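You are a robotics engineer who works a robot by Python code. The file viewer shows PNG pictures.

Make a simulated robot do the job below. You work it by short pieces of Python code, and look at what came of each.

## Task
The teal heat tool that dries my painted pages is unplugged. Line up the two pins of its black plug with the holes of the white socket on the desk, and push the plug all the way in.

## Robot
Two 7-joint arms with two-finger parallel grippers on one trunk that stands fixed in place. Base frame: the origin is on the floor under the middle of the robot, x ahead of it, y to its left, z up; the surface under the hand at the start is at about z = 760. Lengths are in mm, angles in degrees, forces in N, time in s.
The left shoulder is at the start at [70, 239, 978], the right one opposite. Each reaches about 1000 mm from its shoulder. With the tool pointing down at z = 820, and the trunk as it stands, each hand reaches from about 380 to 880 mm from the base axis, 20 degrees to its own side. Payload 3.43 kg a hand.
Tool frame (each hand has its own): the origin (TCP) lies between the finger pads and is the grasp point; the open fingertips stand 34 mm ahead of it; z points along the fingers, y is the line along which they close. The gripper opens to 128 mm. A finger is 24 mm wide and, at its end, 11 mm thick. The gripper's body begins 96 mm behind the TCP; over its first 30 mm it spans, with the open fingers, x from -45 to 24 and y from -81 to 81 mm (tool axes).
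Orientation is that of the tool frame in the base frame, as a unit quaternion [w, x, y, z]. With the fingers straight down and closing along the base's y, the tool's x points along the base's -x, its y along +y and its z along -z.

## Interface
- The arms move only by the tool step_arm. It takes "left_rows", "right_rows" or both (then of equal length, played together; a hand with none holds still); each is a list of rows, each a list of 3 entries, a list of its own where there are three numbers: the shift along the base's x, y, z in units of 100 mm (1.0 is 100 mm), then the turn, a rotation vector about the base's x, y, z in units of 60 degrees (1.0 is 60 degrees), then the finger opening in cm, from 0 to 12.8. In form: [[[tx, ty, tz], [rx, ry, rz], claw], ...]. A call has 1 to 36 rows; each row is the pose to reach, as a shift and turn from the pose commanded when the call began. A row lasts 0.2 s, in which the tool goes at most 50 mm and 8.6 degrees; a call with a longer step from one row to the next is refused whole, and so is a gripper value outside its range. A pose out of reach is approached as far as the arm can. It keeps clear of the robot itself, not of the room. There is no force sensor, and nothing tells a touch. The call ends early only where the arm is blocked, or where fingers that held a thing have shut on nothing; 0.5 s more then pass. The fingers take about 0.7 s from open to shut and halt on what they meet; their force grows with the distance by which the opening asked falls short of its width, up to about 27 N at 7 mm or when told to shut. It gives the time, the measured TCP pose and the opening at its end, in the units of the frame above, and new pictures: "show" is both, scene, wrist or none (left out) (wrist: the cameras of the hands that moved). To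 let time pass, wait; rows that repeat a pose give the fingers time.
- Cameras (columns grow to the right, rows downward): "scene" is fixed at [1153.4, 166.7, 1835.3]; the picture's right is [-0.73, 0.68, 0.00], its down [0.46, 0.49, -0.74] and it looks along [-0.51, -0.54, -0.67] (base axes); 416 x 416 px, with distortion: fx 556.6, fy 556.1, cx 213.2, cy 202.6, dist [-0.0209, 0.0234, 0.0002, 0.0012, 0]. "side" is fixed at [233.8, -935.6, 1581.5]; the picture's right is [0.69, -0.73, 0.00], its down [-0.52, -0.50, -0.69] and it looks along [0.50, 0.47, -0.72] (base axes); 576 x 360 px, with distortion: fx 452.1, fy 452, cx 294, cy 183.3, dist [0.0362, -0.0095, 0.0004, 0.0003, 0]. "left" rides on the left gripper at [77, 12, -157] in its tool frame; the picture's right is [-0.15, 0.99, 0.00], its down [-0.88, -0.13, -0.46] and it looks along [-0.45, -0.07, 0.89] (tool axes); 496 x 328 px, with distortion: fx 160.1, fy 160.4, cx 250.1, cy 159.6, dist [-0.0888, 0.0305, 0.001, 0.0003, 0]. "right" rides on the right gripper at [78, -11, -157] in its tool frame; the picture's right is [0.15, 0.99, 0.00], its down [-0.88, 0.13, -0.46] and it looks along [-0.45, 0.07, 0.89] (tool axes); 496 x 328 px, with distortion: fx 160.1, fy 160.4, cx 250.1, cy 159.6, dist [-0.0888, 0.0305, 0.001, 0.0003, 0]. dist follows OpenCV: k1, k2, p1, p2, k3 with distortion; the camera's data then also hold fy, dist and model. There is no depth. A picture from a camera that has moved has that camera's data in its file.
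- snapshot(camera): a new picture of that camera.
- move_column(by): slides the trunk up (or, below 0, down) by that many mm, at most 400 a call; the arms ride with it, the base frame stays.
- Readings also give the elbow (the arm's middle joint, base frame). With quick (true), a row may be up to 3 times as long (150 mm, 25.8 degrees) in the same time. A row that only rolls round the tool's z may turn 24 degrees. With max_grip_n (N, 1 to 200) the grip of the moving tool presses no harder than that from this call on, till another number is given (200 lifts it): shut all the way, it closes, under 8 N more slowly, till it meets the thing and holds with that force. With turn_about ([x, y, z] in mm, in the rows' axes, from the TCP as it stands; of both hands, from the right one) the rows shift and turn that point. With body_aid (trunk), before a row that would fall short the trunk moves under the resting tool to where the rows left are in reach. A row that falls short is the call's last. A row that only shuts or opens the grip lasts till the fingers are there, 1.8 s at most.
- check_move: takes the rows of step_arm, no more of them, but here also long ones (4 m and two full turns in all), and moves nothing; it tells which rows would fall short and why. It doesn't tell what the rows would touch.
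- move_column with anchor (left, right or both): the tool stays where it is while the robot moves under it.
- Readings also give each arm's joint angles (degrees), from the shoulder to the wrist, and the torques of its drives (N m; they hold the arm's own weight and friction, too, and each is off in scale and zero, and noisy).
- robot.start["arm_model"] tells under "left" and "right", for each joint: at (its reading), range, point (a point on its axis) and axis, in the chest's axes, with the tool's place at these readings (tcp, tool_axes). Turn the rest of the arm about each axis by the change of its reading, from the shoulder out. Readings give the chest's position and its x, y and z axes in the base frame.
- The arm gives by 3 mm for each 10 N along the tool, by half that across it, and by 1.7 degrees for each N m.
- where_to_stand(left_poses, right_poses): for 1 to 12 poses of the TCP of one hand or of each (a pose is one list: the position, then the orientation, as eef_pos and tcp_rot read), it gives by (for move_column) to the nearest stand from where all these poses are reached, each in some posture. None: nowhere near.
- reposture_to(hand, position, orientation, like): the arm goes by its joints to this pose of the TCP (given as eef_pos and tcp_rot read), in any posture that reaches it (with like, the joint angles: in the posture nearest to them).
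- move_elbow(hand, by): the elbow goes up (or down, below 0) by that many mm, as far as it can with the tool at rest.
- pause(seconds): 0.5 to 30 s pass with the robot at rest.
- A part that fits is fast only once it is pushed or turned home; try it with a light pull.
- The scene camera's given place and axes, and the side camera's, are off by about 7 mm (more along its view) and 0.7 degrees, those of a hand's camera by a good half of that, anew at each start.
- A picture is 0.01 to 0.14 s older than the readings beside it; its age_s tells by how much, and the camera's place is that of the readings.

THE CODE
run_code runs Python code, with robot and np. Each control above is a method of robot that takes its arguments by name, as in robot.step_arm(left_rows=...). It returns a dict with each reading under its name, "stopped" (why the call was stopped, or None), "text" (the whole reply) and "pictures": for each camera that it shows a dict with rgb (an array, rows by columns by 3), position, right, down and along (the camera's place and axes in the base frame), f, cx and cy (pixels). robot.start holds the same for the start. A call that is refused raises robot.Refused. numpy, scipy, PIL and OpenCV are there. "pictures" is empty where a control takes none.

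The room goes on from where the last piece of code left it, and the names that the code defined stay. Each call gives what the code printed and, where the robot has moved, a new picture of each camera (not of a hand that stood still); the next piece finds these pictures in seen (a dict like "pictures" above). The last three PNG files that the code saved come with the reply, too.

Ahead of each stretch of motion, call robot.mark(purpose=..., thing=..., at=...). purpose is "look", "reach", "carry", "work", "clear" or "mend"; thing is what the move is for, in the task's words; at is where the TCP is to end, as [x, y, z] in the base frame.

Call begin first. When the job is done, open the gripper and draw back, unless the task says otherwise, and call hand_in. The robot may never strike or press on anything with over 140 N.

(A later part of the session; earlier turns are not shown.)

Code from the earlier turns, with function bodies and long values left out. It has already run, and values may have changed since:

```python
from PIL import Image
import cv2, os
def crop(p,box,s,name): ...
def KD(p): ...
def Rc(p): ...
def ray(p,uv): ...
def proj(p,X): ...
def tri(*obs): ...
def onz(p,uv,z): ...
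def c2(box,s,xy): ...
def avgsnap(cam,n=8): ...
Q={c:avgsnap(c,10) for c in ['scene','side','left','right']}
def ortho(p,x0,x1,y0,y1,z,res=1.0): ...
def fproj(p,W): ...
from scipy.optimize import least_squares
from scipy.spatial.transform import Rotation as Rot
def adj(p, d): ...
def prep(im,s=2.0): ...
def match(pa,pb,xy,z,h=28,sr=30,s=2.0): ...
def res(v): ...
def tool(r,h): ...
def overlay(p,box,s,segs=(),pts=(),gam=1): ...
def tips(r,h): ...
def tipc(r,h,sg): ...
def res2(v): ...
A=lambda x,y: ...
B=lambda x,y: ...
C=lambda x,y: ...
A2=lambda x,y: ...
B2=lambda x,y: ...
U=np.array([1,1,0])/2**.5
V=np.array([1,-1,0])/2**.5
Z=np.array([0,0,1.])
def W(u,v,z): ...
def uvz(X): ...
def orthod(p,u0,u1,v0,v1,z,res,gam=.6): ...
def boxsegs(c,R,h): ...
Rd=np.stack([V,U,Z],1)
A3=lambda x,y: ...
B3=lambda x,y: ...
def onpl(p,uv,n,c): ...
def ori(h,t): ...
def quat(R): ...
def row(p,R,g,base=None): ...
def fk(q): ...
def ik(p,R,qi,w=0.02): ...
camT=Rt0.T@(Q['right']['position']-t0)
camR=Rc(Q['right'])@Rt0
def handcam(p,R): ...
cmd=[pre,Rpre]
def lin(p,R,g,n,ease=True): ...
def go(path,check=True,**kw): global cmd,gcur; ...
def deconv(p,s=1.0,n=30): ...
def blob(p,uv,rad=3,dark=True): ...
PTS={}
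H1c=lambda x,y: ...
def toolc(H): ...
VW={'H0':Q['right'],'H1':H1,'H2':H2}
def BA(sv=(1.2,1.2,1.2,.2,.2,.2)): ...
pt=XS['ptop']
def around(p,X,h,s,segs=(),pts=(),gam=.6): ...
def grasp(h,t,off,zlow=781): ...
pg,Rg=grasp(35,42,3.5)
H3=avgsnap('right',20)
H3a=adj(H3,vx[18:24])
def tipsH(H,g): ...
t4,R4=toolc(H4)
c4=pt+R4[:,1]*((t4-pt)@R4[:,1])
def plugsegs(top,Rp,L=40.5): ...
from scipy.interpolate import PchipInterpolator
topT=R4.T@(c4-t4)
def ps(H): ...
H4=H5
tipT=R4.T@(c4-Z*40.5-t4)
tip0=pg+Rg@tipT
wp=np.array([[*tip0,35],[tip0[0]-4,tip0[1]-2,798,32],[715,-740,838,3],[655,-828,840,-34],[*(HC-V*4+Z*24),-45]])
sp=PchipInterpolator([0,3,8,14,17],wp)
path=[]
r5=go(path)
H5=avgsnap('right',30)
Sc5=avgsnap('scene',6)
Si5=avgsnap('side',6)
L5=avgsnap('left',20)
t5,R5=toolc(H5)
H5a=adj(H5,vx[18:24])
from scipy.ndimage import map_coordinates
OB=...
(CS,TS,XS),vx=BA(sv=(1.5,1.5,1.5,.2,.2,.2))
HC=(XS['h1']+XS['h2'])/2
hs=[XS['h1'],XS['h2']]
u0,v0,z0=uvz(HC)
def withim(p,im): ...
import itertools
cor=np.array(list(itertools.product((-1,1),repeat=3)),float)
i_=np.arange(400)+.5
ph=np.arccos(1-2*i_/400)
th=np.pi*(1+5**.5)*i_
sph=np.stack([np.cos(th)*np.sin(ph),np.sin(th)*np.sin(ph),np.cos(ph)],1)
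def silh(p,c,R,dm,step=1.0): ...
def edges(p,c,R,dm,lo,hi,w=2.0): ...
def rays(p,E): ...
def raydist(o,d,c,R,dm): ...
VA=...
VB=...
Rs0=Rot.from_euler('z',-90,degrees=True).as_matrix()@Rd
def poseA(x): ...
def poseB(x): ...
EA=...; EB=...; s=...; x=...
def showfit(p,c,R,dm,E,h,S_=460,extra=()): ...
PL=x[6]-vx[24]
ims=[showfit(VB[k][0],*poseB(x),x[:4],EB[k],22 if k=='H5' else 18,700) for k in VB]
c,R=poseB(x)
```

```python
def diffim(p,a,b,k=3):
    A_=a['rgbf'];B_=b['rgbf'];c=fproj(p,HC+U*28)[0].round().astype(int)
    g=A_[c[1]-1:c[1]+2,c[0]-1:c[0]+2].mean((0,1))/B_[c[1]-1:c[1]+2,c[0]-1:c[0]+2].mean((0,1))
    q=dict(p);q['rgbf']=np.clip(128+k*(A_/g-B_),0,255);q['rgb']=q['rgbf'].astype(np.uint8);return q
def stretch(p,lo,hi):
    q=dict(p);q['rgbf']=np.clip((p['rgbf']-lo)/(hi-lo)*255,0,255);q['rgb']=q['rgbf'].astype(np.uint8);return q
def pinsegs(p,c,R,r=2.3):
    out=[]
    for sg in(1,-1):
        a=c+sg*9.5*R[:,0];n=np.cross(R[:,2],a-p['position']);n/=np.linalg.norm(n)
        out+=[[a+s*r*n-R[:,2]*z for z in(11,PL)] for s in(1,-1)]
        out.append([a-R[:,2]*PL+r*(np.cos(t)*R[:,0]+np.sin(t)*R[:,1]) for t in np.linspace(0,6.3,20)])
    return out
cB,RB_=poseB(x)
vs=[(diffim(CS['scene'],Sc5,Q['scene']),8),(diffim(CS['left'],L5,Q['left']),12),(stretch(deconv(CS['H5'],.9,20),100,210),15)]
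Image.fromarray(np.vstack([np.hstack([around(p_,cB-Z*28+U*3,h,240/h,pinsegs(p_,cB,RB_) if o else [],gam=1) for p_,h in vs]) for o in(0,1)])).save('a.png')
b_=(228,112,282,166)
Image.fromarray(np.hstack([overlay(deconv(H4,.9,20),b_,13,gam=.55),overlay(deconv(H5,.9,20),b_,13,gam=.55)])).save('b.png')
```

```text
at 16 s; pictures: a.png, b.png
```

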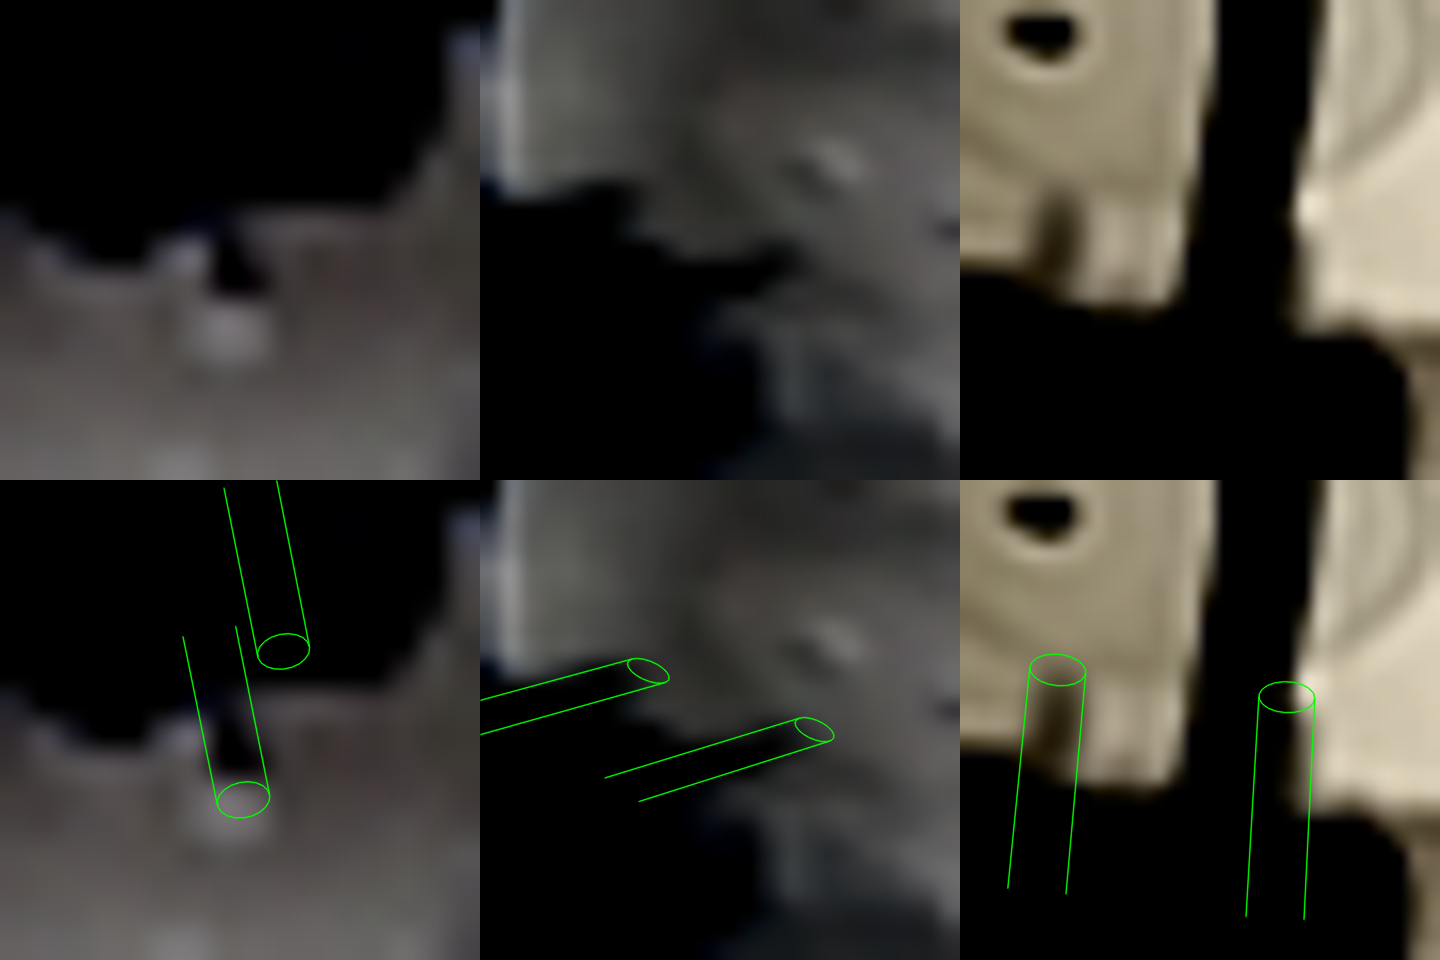

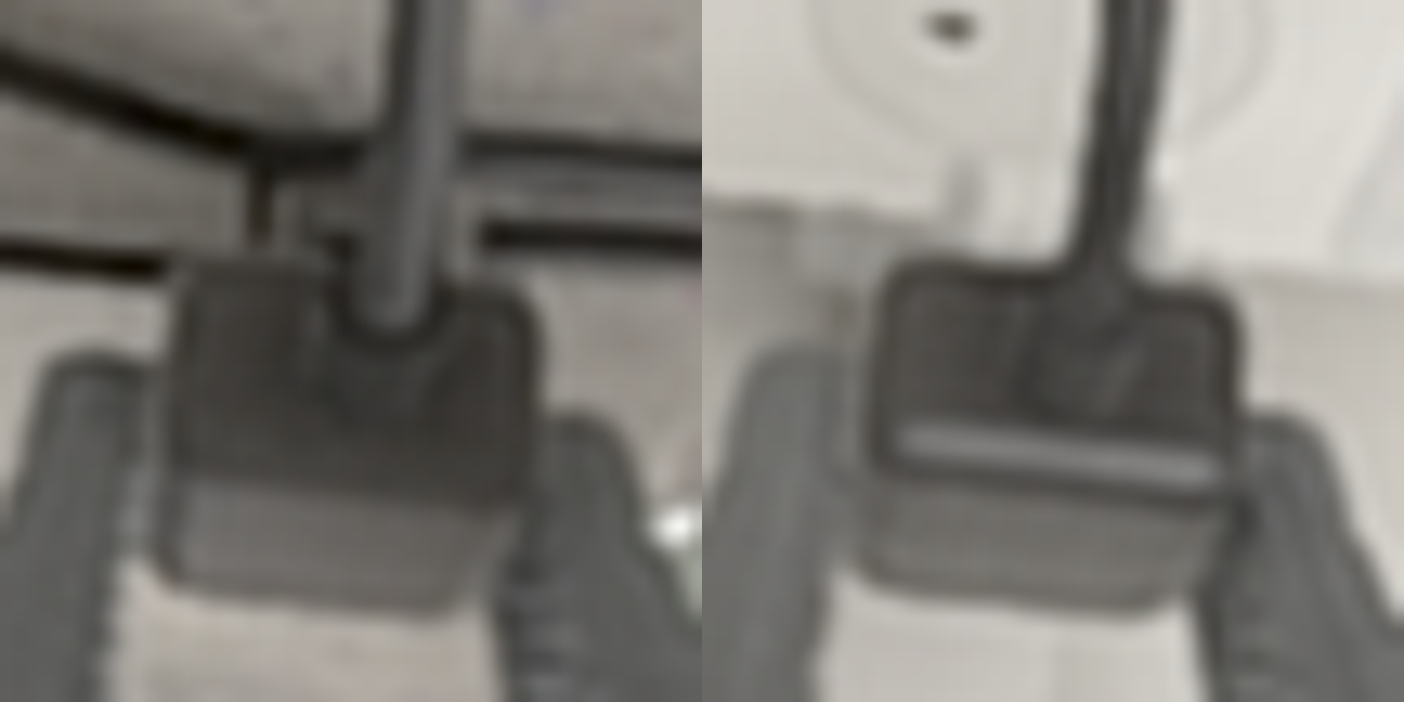

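```python
tb,Rb=TS['H5'];tipT=Rb.T@(cB-RB_[:,2]*PL-tb);cT=Rb.T@(cB-tb);RT=Rb.T@RB_;dm=x[:4].copy()
# plug in the hand camera's frame
cC=Rc(CS['H5'])@(cB-CS['H5']['position']);RC=Rc(CS['H5'])@RB_
tipc_=cmd[0]+cmd[1]@tipT
Rn=Rot.from_rotvec(np.radians(0.7)*V).as_matrix()@cmd[1]
pn=tipc_+W(-2.7,9.0,-17)-Rn@tipT
robot.mark(purpose='carry',thing='black plug',at=[float(a) for a in pn])
r6=go(lin(pn,Rn,0,4))
def look(hole=True,n=20,name='a.png'):
    H=avgsnap('right',n);Sc=avgsnap('scene',5);Si=avgsnap('side',5);L=avgsnap('left',n)
    t,R=toolc(H);print('rest-cmd',uvz(t-cmd[0]),uvz(np.degrees(Rot.from_matrix(R@cmd[1].T).as_rotvec())))
    t=t+tb-t5;R=Rb@R5.T@R
    q=dict(H);q['position']=t+R@camT;q['right'],q['down'],q['along']=camR@R.T;Ha=adj(q,vx[18:24])
    c=t+R@cT;Rp=R@RT;print('by readings: tip-hole',uvz(c-Rp[:,2]*PL-HC))
    return dict(H=H,Ha=Ha,Sc=withim(CS['scene'],Sc),Si=withim(CS['side'],Si),L=withim(CS['left'],L),c=c,Rp=Rp,t=t,R=R)
def ringpts(p,off):
    g=p['rgbf'].mean(2);out=[];ts=np.arange(-3.5,3.51,.05)
    for a in np.radians(np.arange(0,360,6)):
        X=HC+25*(np.cos(a)*U+np.sin(a)*V);P=fproj(p,X-off)[0];t=fproj(p,X-off+(-np.sin(a)*U+np.cos(a)*V))[0]-P;n=np.array([t[1],-t[0]])/np.linalg.norm(t)
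        pr=map_coordinates(g,(P+ts[:,None]*n).T[::-1],order=3)
        if pr.min()<.85*pr.max() or pr.min()<90: continue
        d=pr-np.linspace(pr[0],pr[-1],len(pr));k=d.argmin()
        if d[k]<-3 and abs(ts[k])<2: out.append(P+ts[k]*n)
    return np.array(out)
def solve(o,hole=True,name='a.png'):
    Hd=deconv(o['Ha'],.9,10);d=np.zeros(3)
    hb=blob(o['H'],fproj(o['Ha'],XS['h2'])[0],3) if hole else None
    for it in range(2):
        E1=edges(o['Sc'],o['c']+d,o['Rp'],dm,55,100,1.5);E2=edges(o['Si'],o['c']+d,o['Rp'],dm,45,100,1.5);E3=ringpts(Hd,d)
        r1_=rays(o['Sc'],E1);r2_=rays(o['Si'],E2);oo,dd=rays(Hd,E3)
        def f(d):
            X=oo+d+dd*((HC[2]-oo[2]-d[2])/dd[:,2])[:,None]
            r=[raydist(*r1_,o['c']+d,o['Rp'],dm)/.6,raydist(*r2_,o['c']+d,o['Rp'],dm)/.4,(np.linalg.norm(X-HC,axis=1)-25)/.5,d/1.0]
            if hole: r.append((fproj(o['Ha'],XS['h2']-d)[0]-hb)/.15)
            return np.concatenate(r)
        d=least_squares(f,d,loss='cauchy').x
    c=o['c']+d;Hd['position']=Hd['position']+d
    print('by pictures: tip-hole',uvz(c-o['Rp'][:,2]*PL-HC),len(E1),len(E2),len(E3))
    ims=[showfit(o['Sc'],c,o['Rp'],dm,E1,18,700,hs),showfit(o['Si'],c,o['Rp'],dm,E2,18,700,hs),showfit(deconv(o['L'],.7,10),c,o['Rp'],dm,[],22,700,hs),showfit(Hd,c,o['Rp'],dm,E3,35,700,hs)]
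    Image.fromarray(np.vstack([np.hstack(ims[:2]),np.hstack(ims[2:])])).save(name)
    Image.fromarray(np.hstack([around(stretch(deconv(o['Ha'],.9,20),20,220),HC+Z*8,20,18,gam=1),around(stretch(deconv(o['L'],.7,10),20,200),HC+Z*8,14,720/28,gam=1)])).save('b.png')
    return c
o6=look();c6=solve(o6)
```

```text
stopped None t 16.9 pos [ 629.9 -855.3  861.1] err [0.37 0.84 0.02] roterr [-0.2   0.2  -0.34] gap 35.3
q [65.4, 74.7, -43.5, 68.2, 52.4, -72.4, 33.7] tau [16.16, 13.81, 9.89, 2.4, -0.32, 0.84, 0.08] chest [4.9, -3.3, 977.1]
rest-cmd [ 0.73 -0.73  0.59] [-0.05 -0.17 -0.13]
by readings: tip-hole [-1.03  0.03  6.11]
by pictures: tip-hole [-0.85  0.33  5.71] 18 26 37
at 17 s; pictures: scene, right, side, a.png, b.png
```

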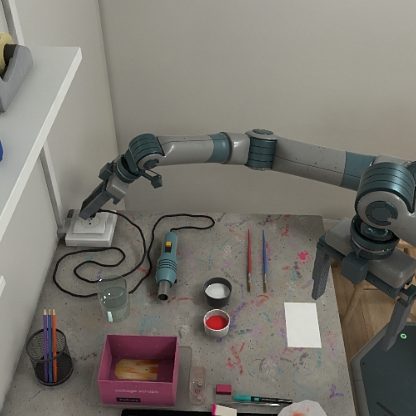

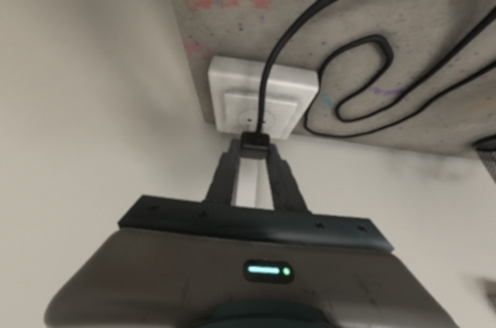

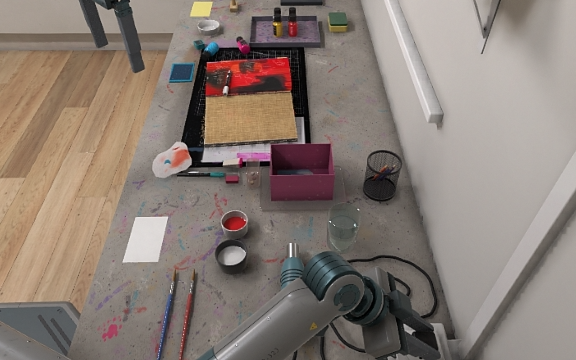

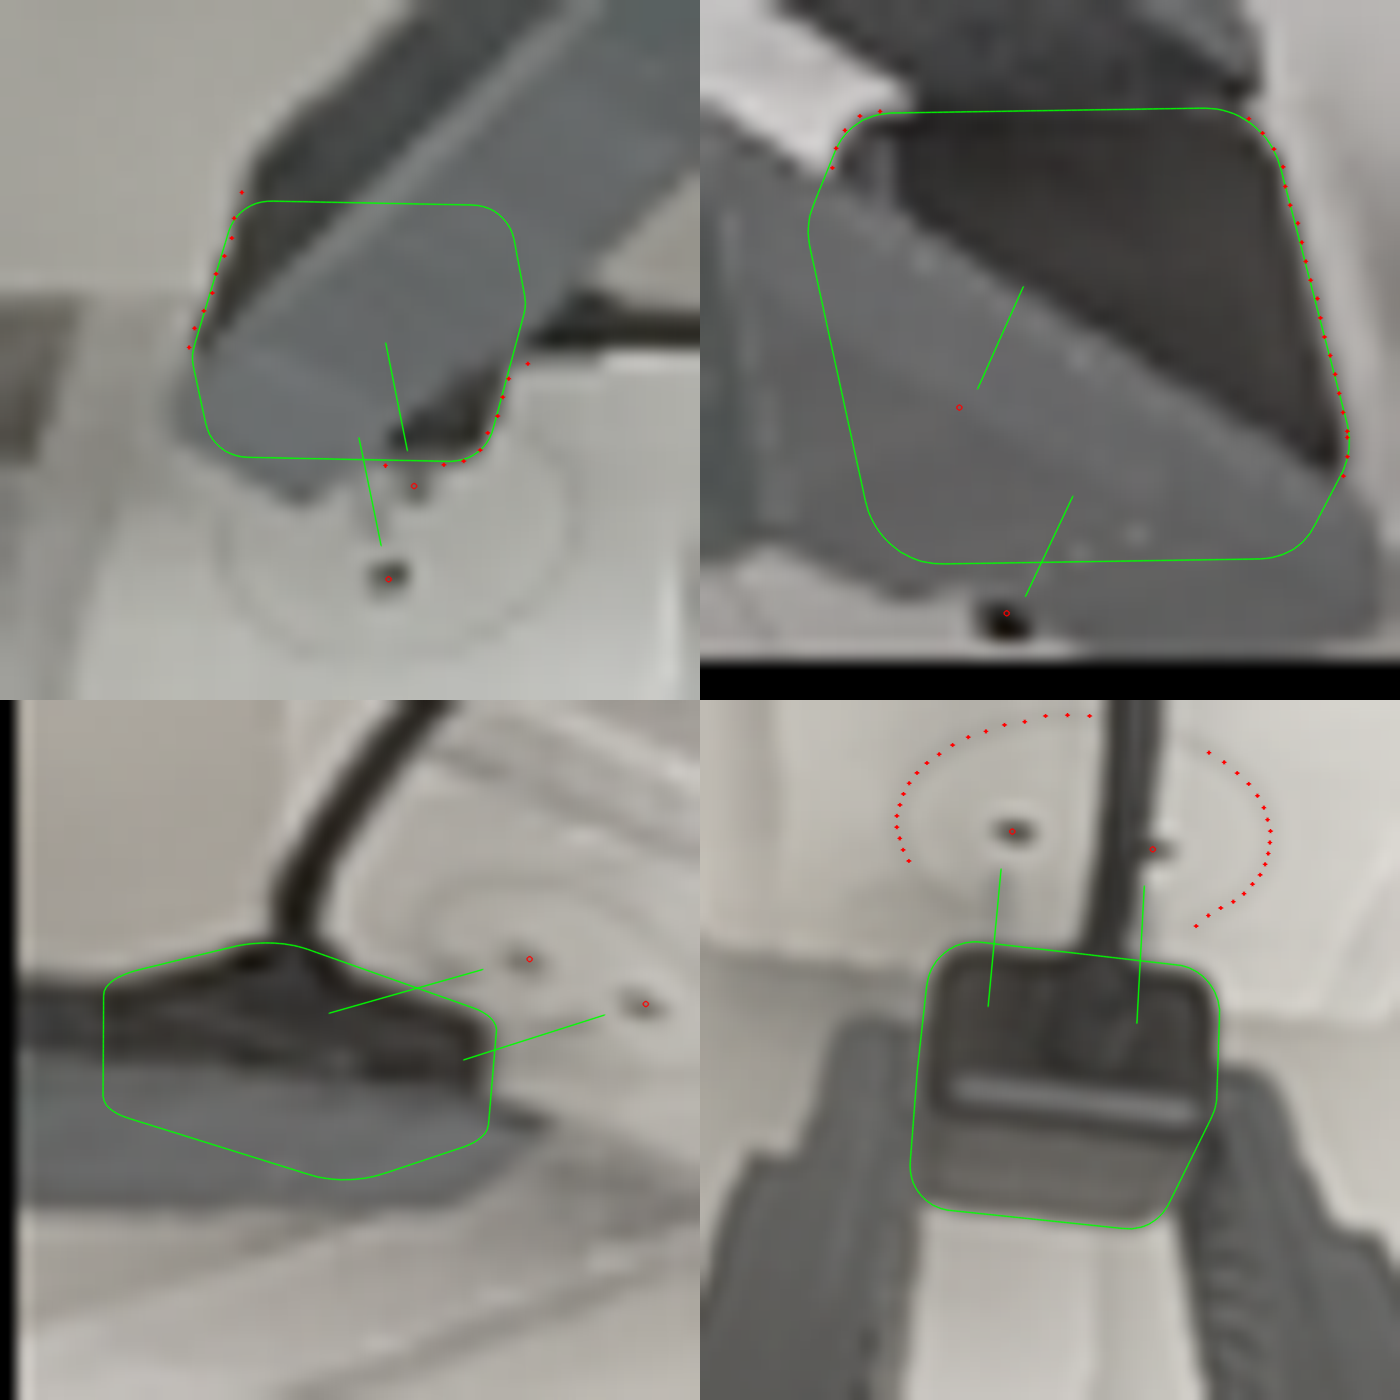

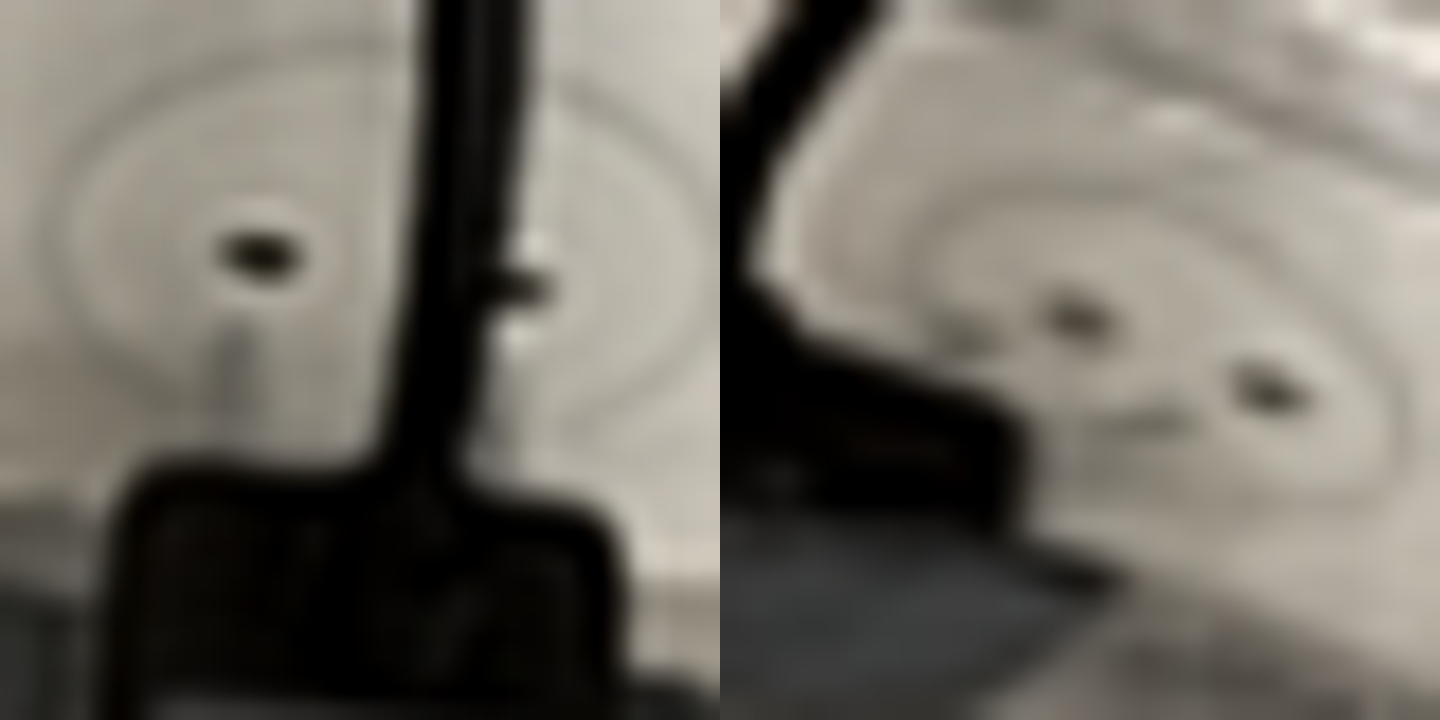

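```python
p6=cmd[0].copy();R6=cmd[1].copy()
path=[(p6+W(a,b,c_),R6,0) for a,b,c_ in[(.7,-.2,-2),(.9,-.3,-4),(.9,-.3,-6),(.9,-.3,-8),(.9,-.3,-10),(.9,-.3,-12.5)]]
robot.mark(purpose='work',thing='black plug into the white socket',at=[float(a) for a in path[-1][0]])
r7=go(path)
o7=look();c7=solve(o7,hole=False)
```

```text
stopped None t 18.4 pos [ 629.8 -855.8  848.9] err [-0.16 -0.51  0.32] roterr [-0.14  0.06 -0.28] gap 35.3
q [63.9, 74.7, -43.6, 68.3, 52.6, -71.0, 34.5] tau [17.0, 12.95, 10.0, 1.68, -0.41, 0.68, 0.05] chest [4.6, -3.1, 977.1]
rest-cmd [ 1.28 -0.38  1.66] [ 0.04 -0.13 -0.14]
by readings: tip-hole [ 0.45 -0.   -5.33]
by pictures: tip-hole [ 0.11  0.45 -5.61] 17 21 33
at 18 s; pictures: scene, right, side, a.png, b.png
```

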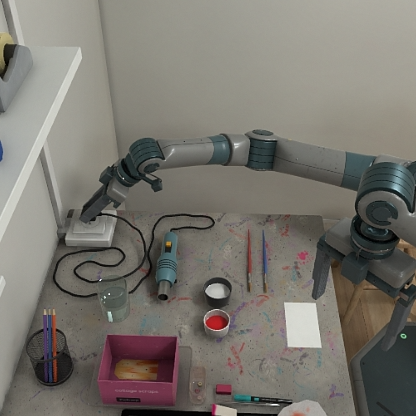

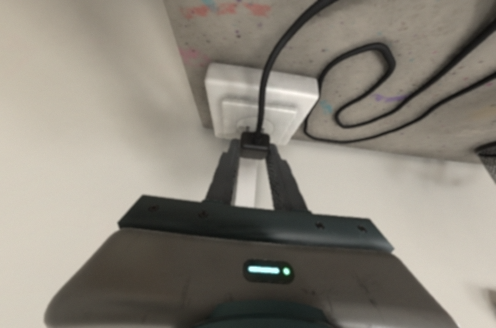

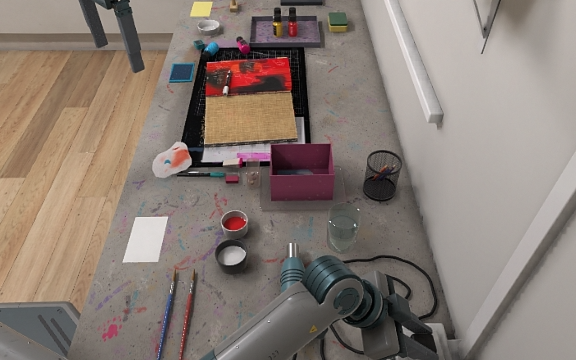

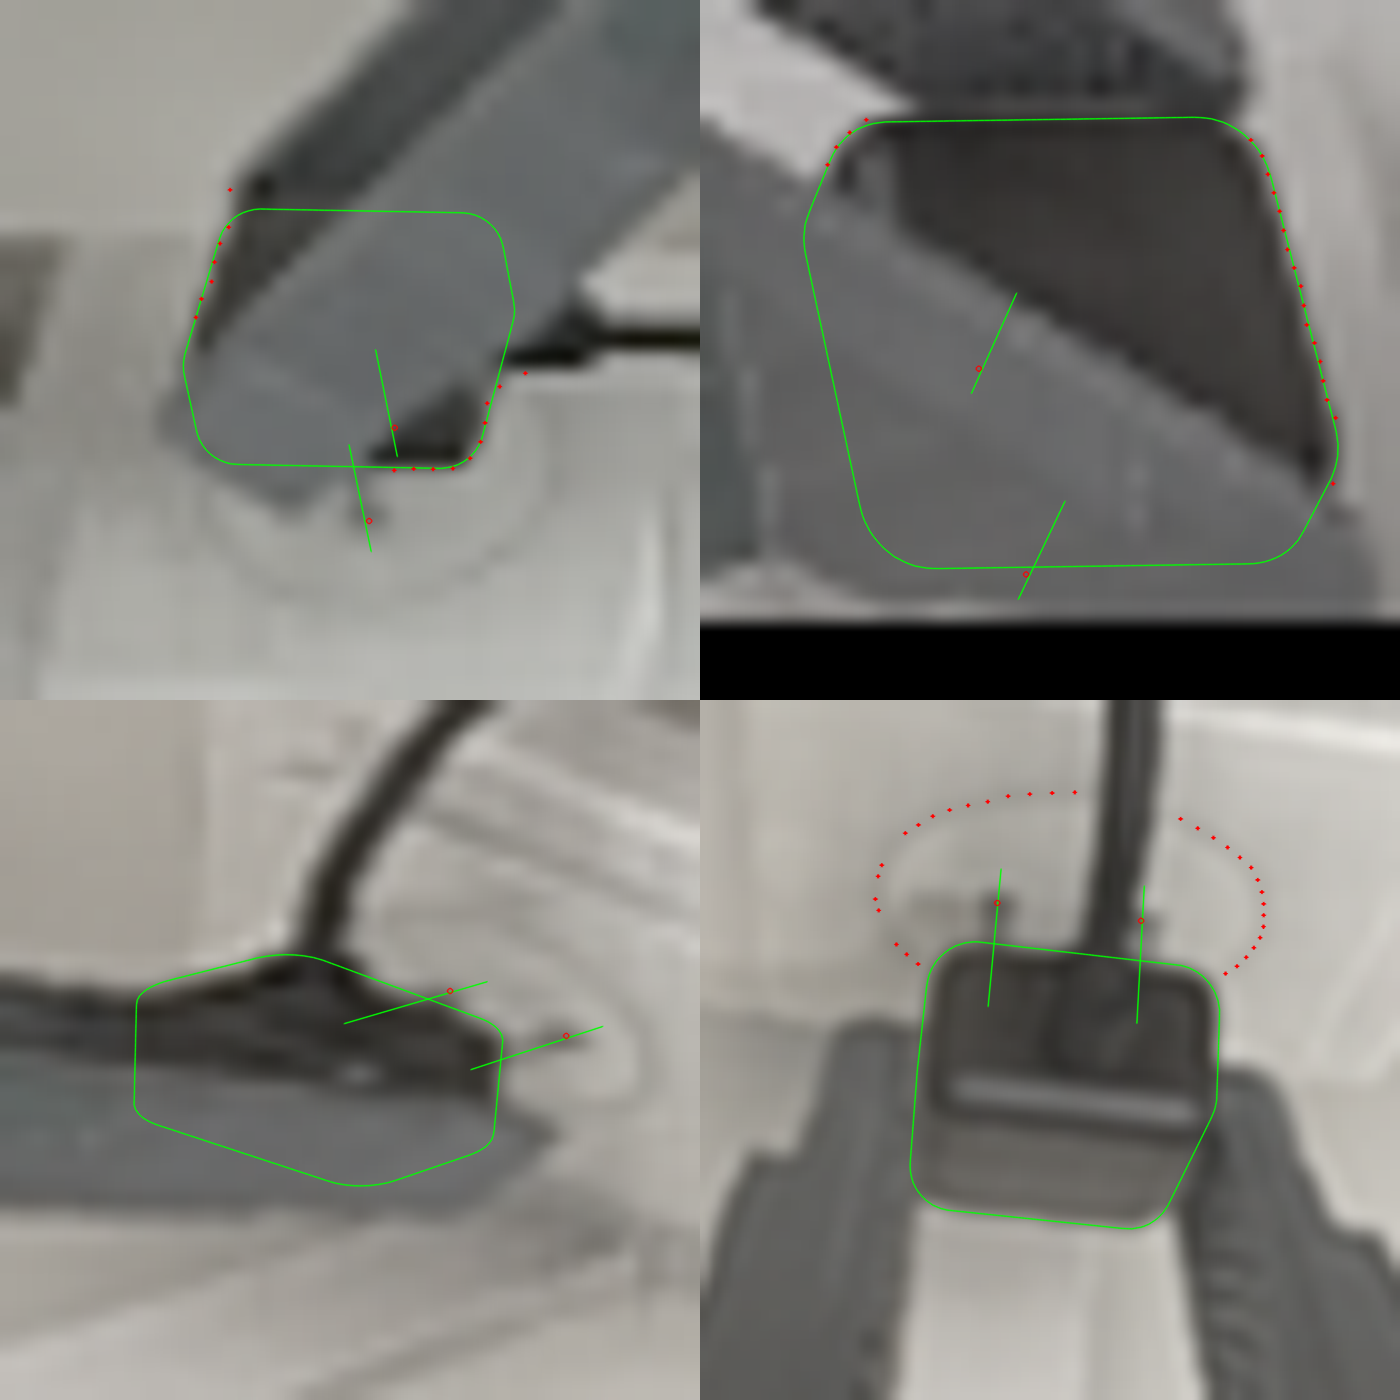

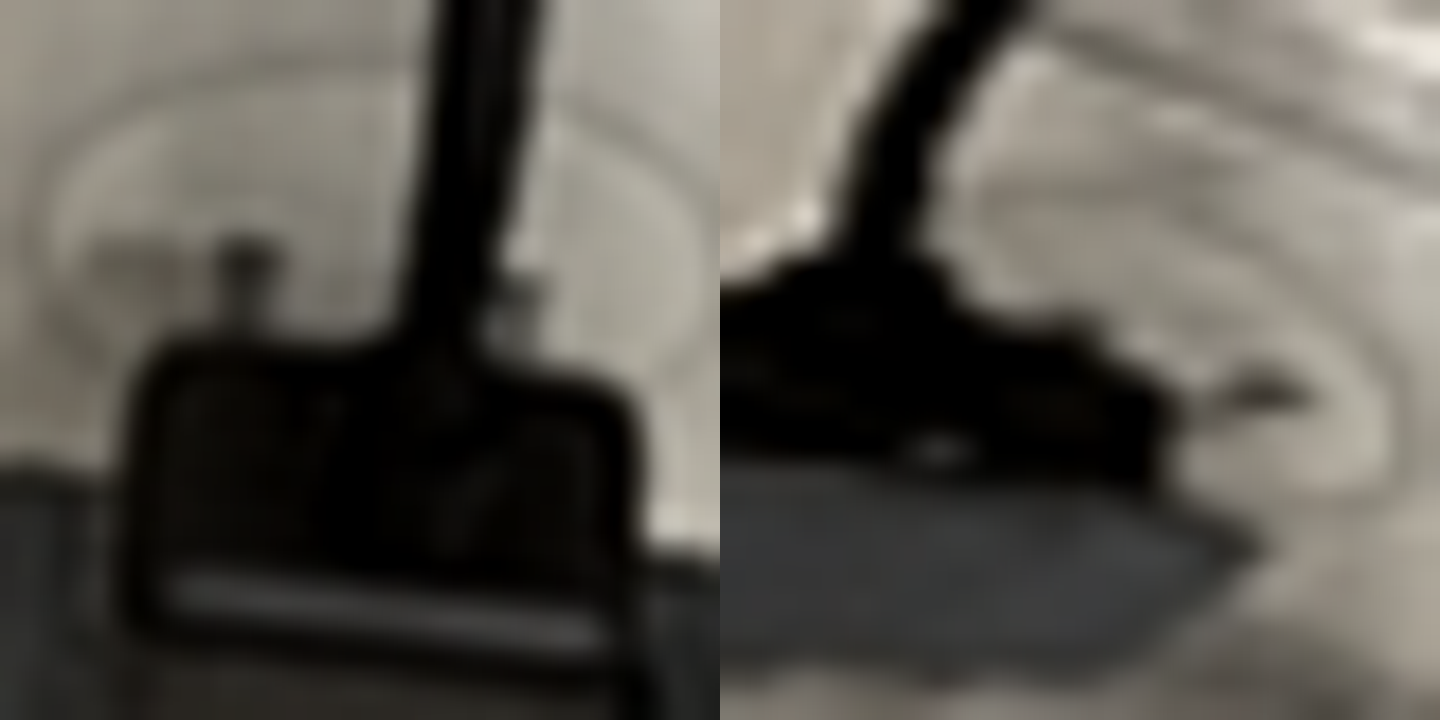

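```python
p7=cmd[0].copy()
path=[(p7+W(0,b,c_),R6,0) for b,c_ in[(0,-3),(0,-6.5),(.2,-10),(.5,-13.5),(.9,-16.5),(1.2,-19),(1.5,-21)]]
robot.mark(purpose='work',thing='black plug into the white socket',at=[float(a) for a in path[-1][0]])
r8=go(path)
o8=look();c8=solve(o8,hole=False)
```

```text
stopped None t 20.0 pos [ 630.  -854.9  839.1] err [-1.02  1.45 11.52] roterr [-0.54 -0.67 -0.06] gap 35.3
q [61.6, 75.2, -43.6, 68.7, 52.8, -68.5, 35.8] tau [5.33, 9.21, 2.5, 0.34, 1.02, -1.6, 0.2] chest [1.4, -0.6, 977.0]
rest-cmd [ 0.42 -3.28 12.14] [-0.67  0.09 -0.15]
by readings: tip-hole [ -0.2   -0.71 -15.7 ]
by pictures: tip-hole [  0.33   0.38 -15.26] 12 13 4
at 20 s; pictures: scene, right, side, a.png, b.png
```

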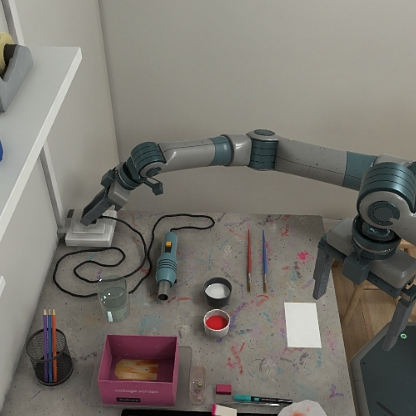

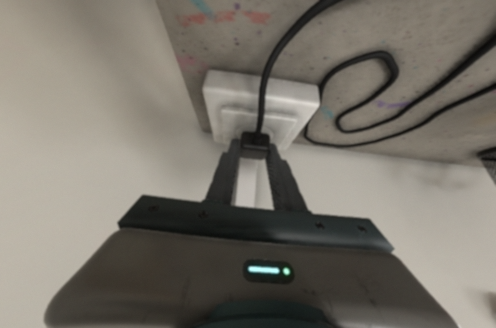

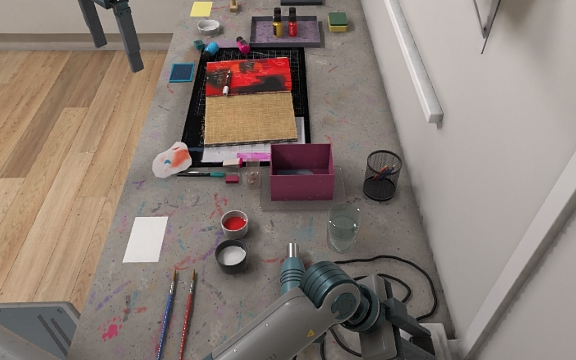

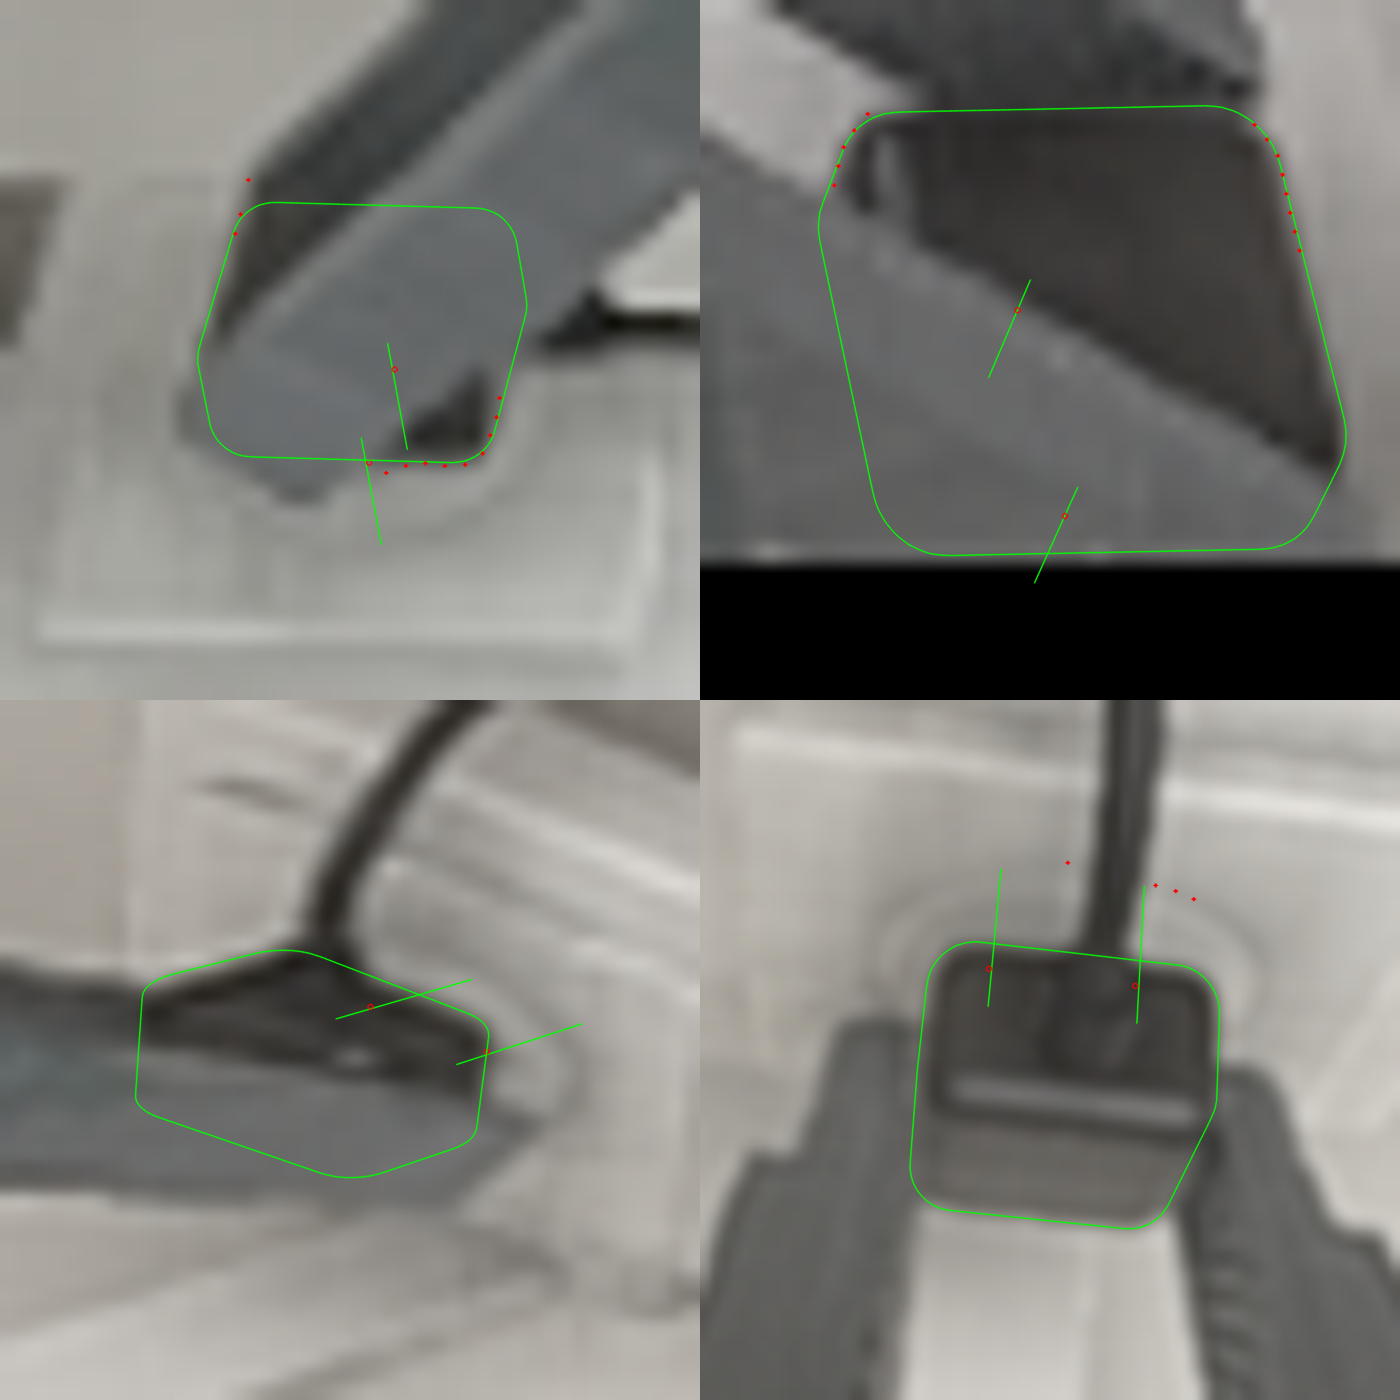

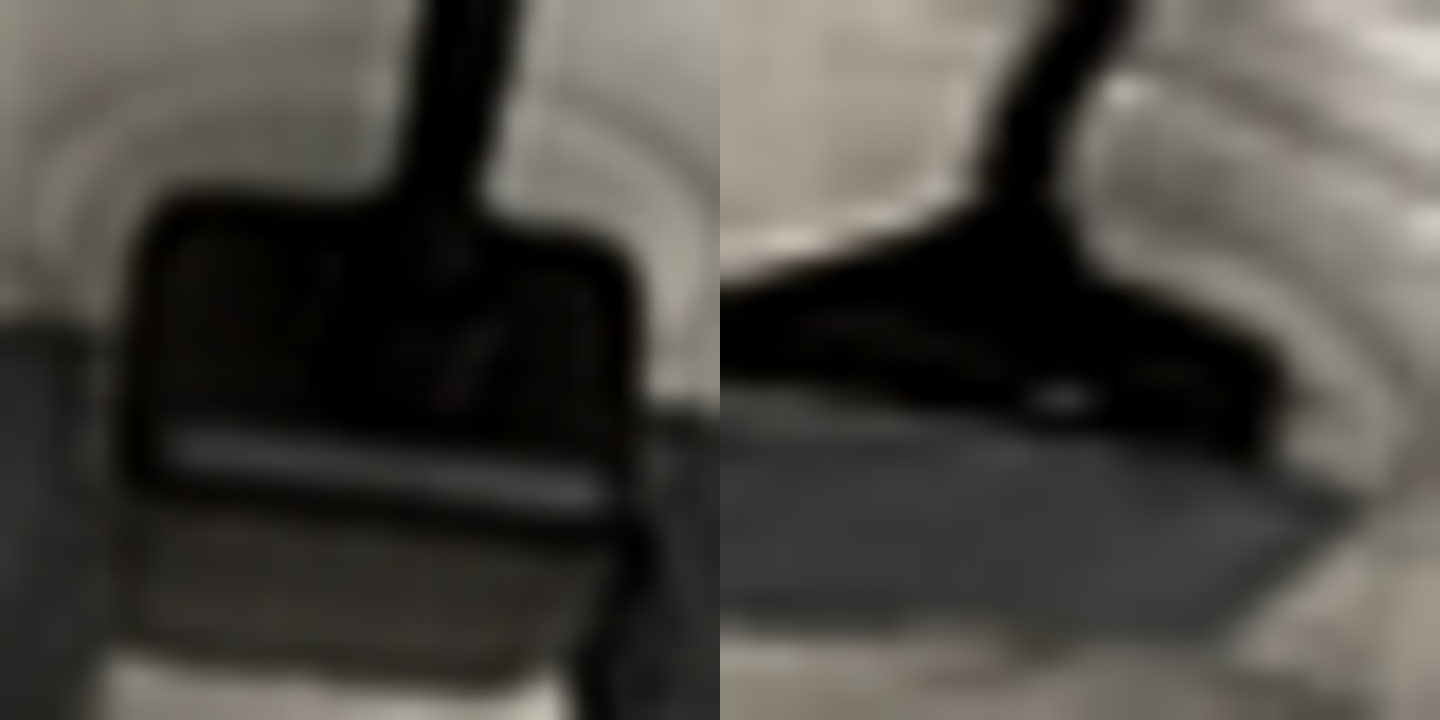

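```python
def force(r,ref):
    q=np.array(r['right_joint angles']);J=[]
    g=lambda q:(lambda a:a[0]+a[1]@cT)(fk(q))
    for i in range(7):
        e=np.zeros(7);e[i]=.1;J.append((g(q+e)-g(q-e))/np.radians(.2)/1000)
    J=np.array(J);dt=np.array(r['right_joint torques'])-ref
    w=1/np.array([1,1,.7,.6,.2,.2,.2])
    F=np.linalg.lstsq(J*w[:,None],dt*w,rcond=None)[0];return uvz(F),J@F-dt
ref=np.mean([r_['right_joint torques'] for r_ in(r5,r6,r7)],0)
print(force(r8,ref),force(r7,ref))
print('finger low corner above plate',(o8['t']+o8['R']@np.array([12,0,34])+c8-o8['c']-HC)[2],'body bottom',c8[2]-dm[2]-HC[2])
```

```text
(array([ -0.37,   0.66, -17.72]), array([ 1.36, -1.26,  0.34, -0.78,  0.02, -0.09, -0.14])) (array([-0.37,  0.01, -0.32]), array([-0.53,  0.16, -0.12,  0.44, -0.07,  0.01,  0.01]))
finger low corner above plate 7.709587688856686 body bottom 5.273547790605107
at 20 s; pictures: none, as the robot has not moved
```

```python
p8=cmd[0].copy()
path=[(p8+W(0,2.2,-12)*s,R6,0) for s in (.25,.5,.75,1)]
robot.mark(purpose='work',thing='black plug into the white socket',at=[float(a) for a in path[-1][0]])
r9=go(path,check=False);print(force(r9,ref))
o9=look()
def solve2(o):
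    d=np.zeros(3)
    for it in range(2):
        E1=edges(o['Sc'],o['c']+d,o['Rp'],dm,55,75,1.5);E2=edges(o['Si'],o['c']+d,o['Rp'],dm,45,70,1.5)
        r1_=rays(o['Sc'],E1);r2_=rays(o['Si'],E2)
        d=least_squares(lambda d:np.r_[raydist(*r1_,o['c']+d,o['Rp'],dm)/.6,raydist(*r2_,o['c']+d,o['Rp'],dm)/.4,d/1.0],d,loss='cauchy').x
    c=o['c']+d;Hd=deconv(o['Ha'],.9,10);Hd['position']=Hd['position']+d
    print('by pictures: tip-hole',uvz(c-o['Rp'][:,2]*PL-HC),len(E1),len(E2))
    ring=[HC+25*(np.cos(a)*U+np.sin(a)*V) for a in np.radians(np.arange(0,360,20))]
    ims=[showfit(o['Sc'],c,o['Rp'],dm,E1,18,700,hs),showfit(o['Si'],c,o['Rp'],dm,E2,18,700,hs),showfit(deconv(o['L'],.7,10),c,o['Rp'],dm,[],22,700,hs),showfit(Hd,c,o['Rp'],dm,[],35,700,ring)]
    Image.fromarray(np.vstack([np.hstack(ims[:2]),np.hstack(ims[2:])])).save('a.png');return c
c9=solve2(o9)
```

```text
stopped None t 21.0 pos [ 628.2 -855.2  834.3] err [-4.37  2.71 18.72] roterr [-0.91 -0.91 -0.03] gap 35.3
q [60.5, 75.2, -43.6, 68.7, 52.4, -67.3, 36.4] tau [-0.03, 5.45, -1.59, -2.26, 1.84, -2.41, 0.3] chest [0.4, 1.0, 979.1]
(array([ -0.02,   5.31, -29.14]), array([ 0.82, -1.38,  0.12, -0.09, -0.12, -0.11, -0.24]))
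rest-cmd [-0.08 -6.04 19.76] [-1.33 -0.12 -0.24]
by readings: tip-hole [ -0.93  -0.63 -19.93]
by pictures: tip-hole [  0.04   0.46 -19.66] 19 26
at 21 s; pictures: scene, right, side, a.png
```

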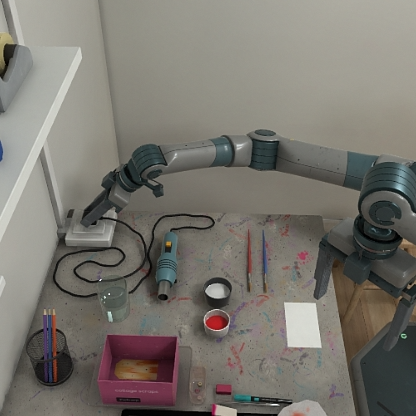

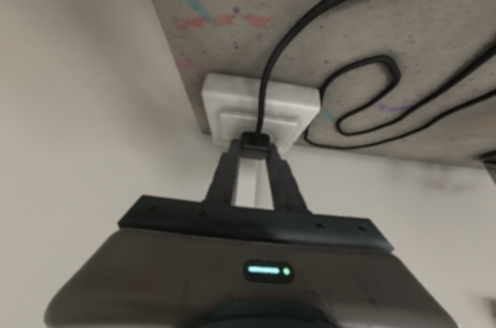

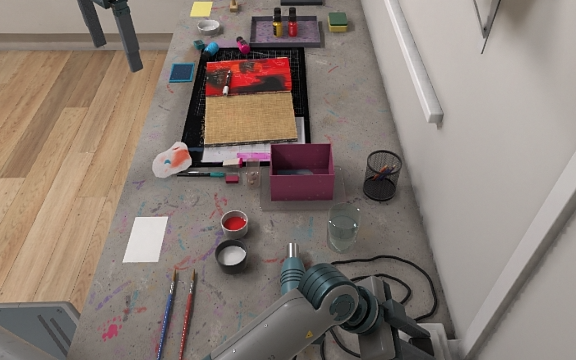

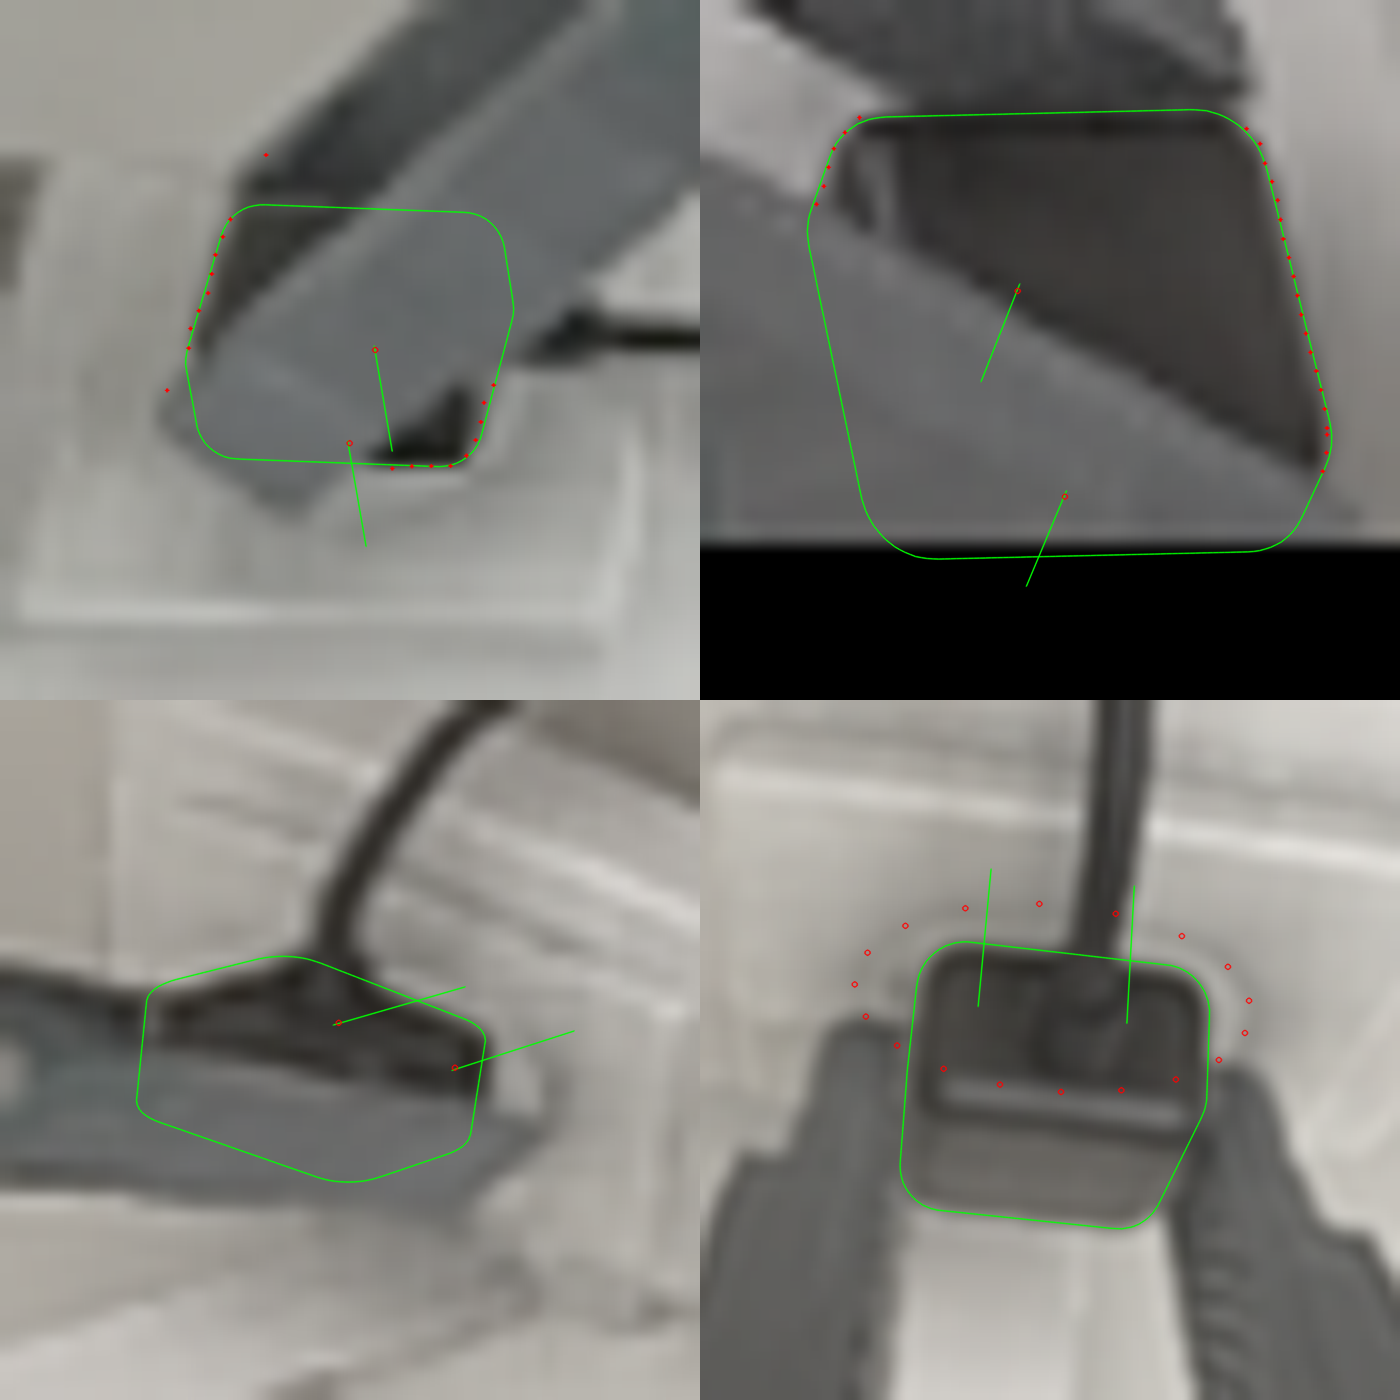

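```python
p9=cmd[0].copy();cc9=p9+R6@cT
Rn=Rot.from_rotvec(np.radians(1.0)*U).as_matrix()@R6
pn=cc9+W(0,.6,-6.5)-Rn@cT
robot.mark(purpose='work',thing='black plug into the white socket',at=[float(a) for a in pn])
r10=go(lin(pn,Rn,0,3),check=False);print(force(r10,ref))
o10=look();c10=solve2(o10)
def shift(a,b,box):
    f=lambda p:p['rgbf'].mean(2).astype(np.float32)[box[1]:box[3],box[0]:box[2]]
    return cv2.findTransformECC(f(a),f(b),np.eye(2,3,dtype=np.float32),cv2.MOTION_TRANSLATION,(3,200,1e-6),None,1)[1][:,2]
print('plug in hand',shift(o9['H'],o10['H'],(242,128,270,160)),'socket in hand cam',shift(o9['H'],o10['H'],(196,66,250,122)),'plug in scene',shift(o9['Sc'],o10['Sc'],(89,214,108,229)))
```

```text
stopped None t 21.9 pos [ 629.  -854.8  831.5] err [-4.3   3.84 22.21] roterr [-1.87 -1.28 -0.08] gap 35.4
q [60.5, 74.8, -43.7, 68.0, 52.2, -67.3, 35.9] tau [-3.1, 2.5, -4.21, -3.77, 2.38, -3.29, 0.23] chest [-1.0, 3.0, 976.4]
(array([ -0.05,   6.29, -36.31]), array([-0.06, -0.61,  0.05,  0.26, -0.11, -0.05, -0.17]))
rest-cmd [ 0.9  -4.34 23.84] [-2.1  -0.49 -0.2 ]
by readings: tip-hole [ -0.3    1.88 -22.2 ]
by pictures: tip-hole [ -0.07   0.41 -19.78] 20 26
plug in hand [0.03 1.46] socket in hand cam [-0.16  1.05] plug in scene [0.13 0.05]
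at 22 s; pictures: scene, side, a.png
```

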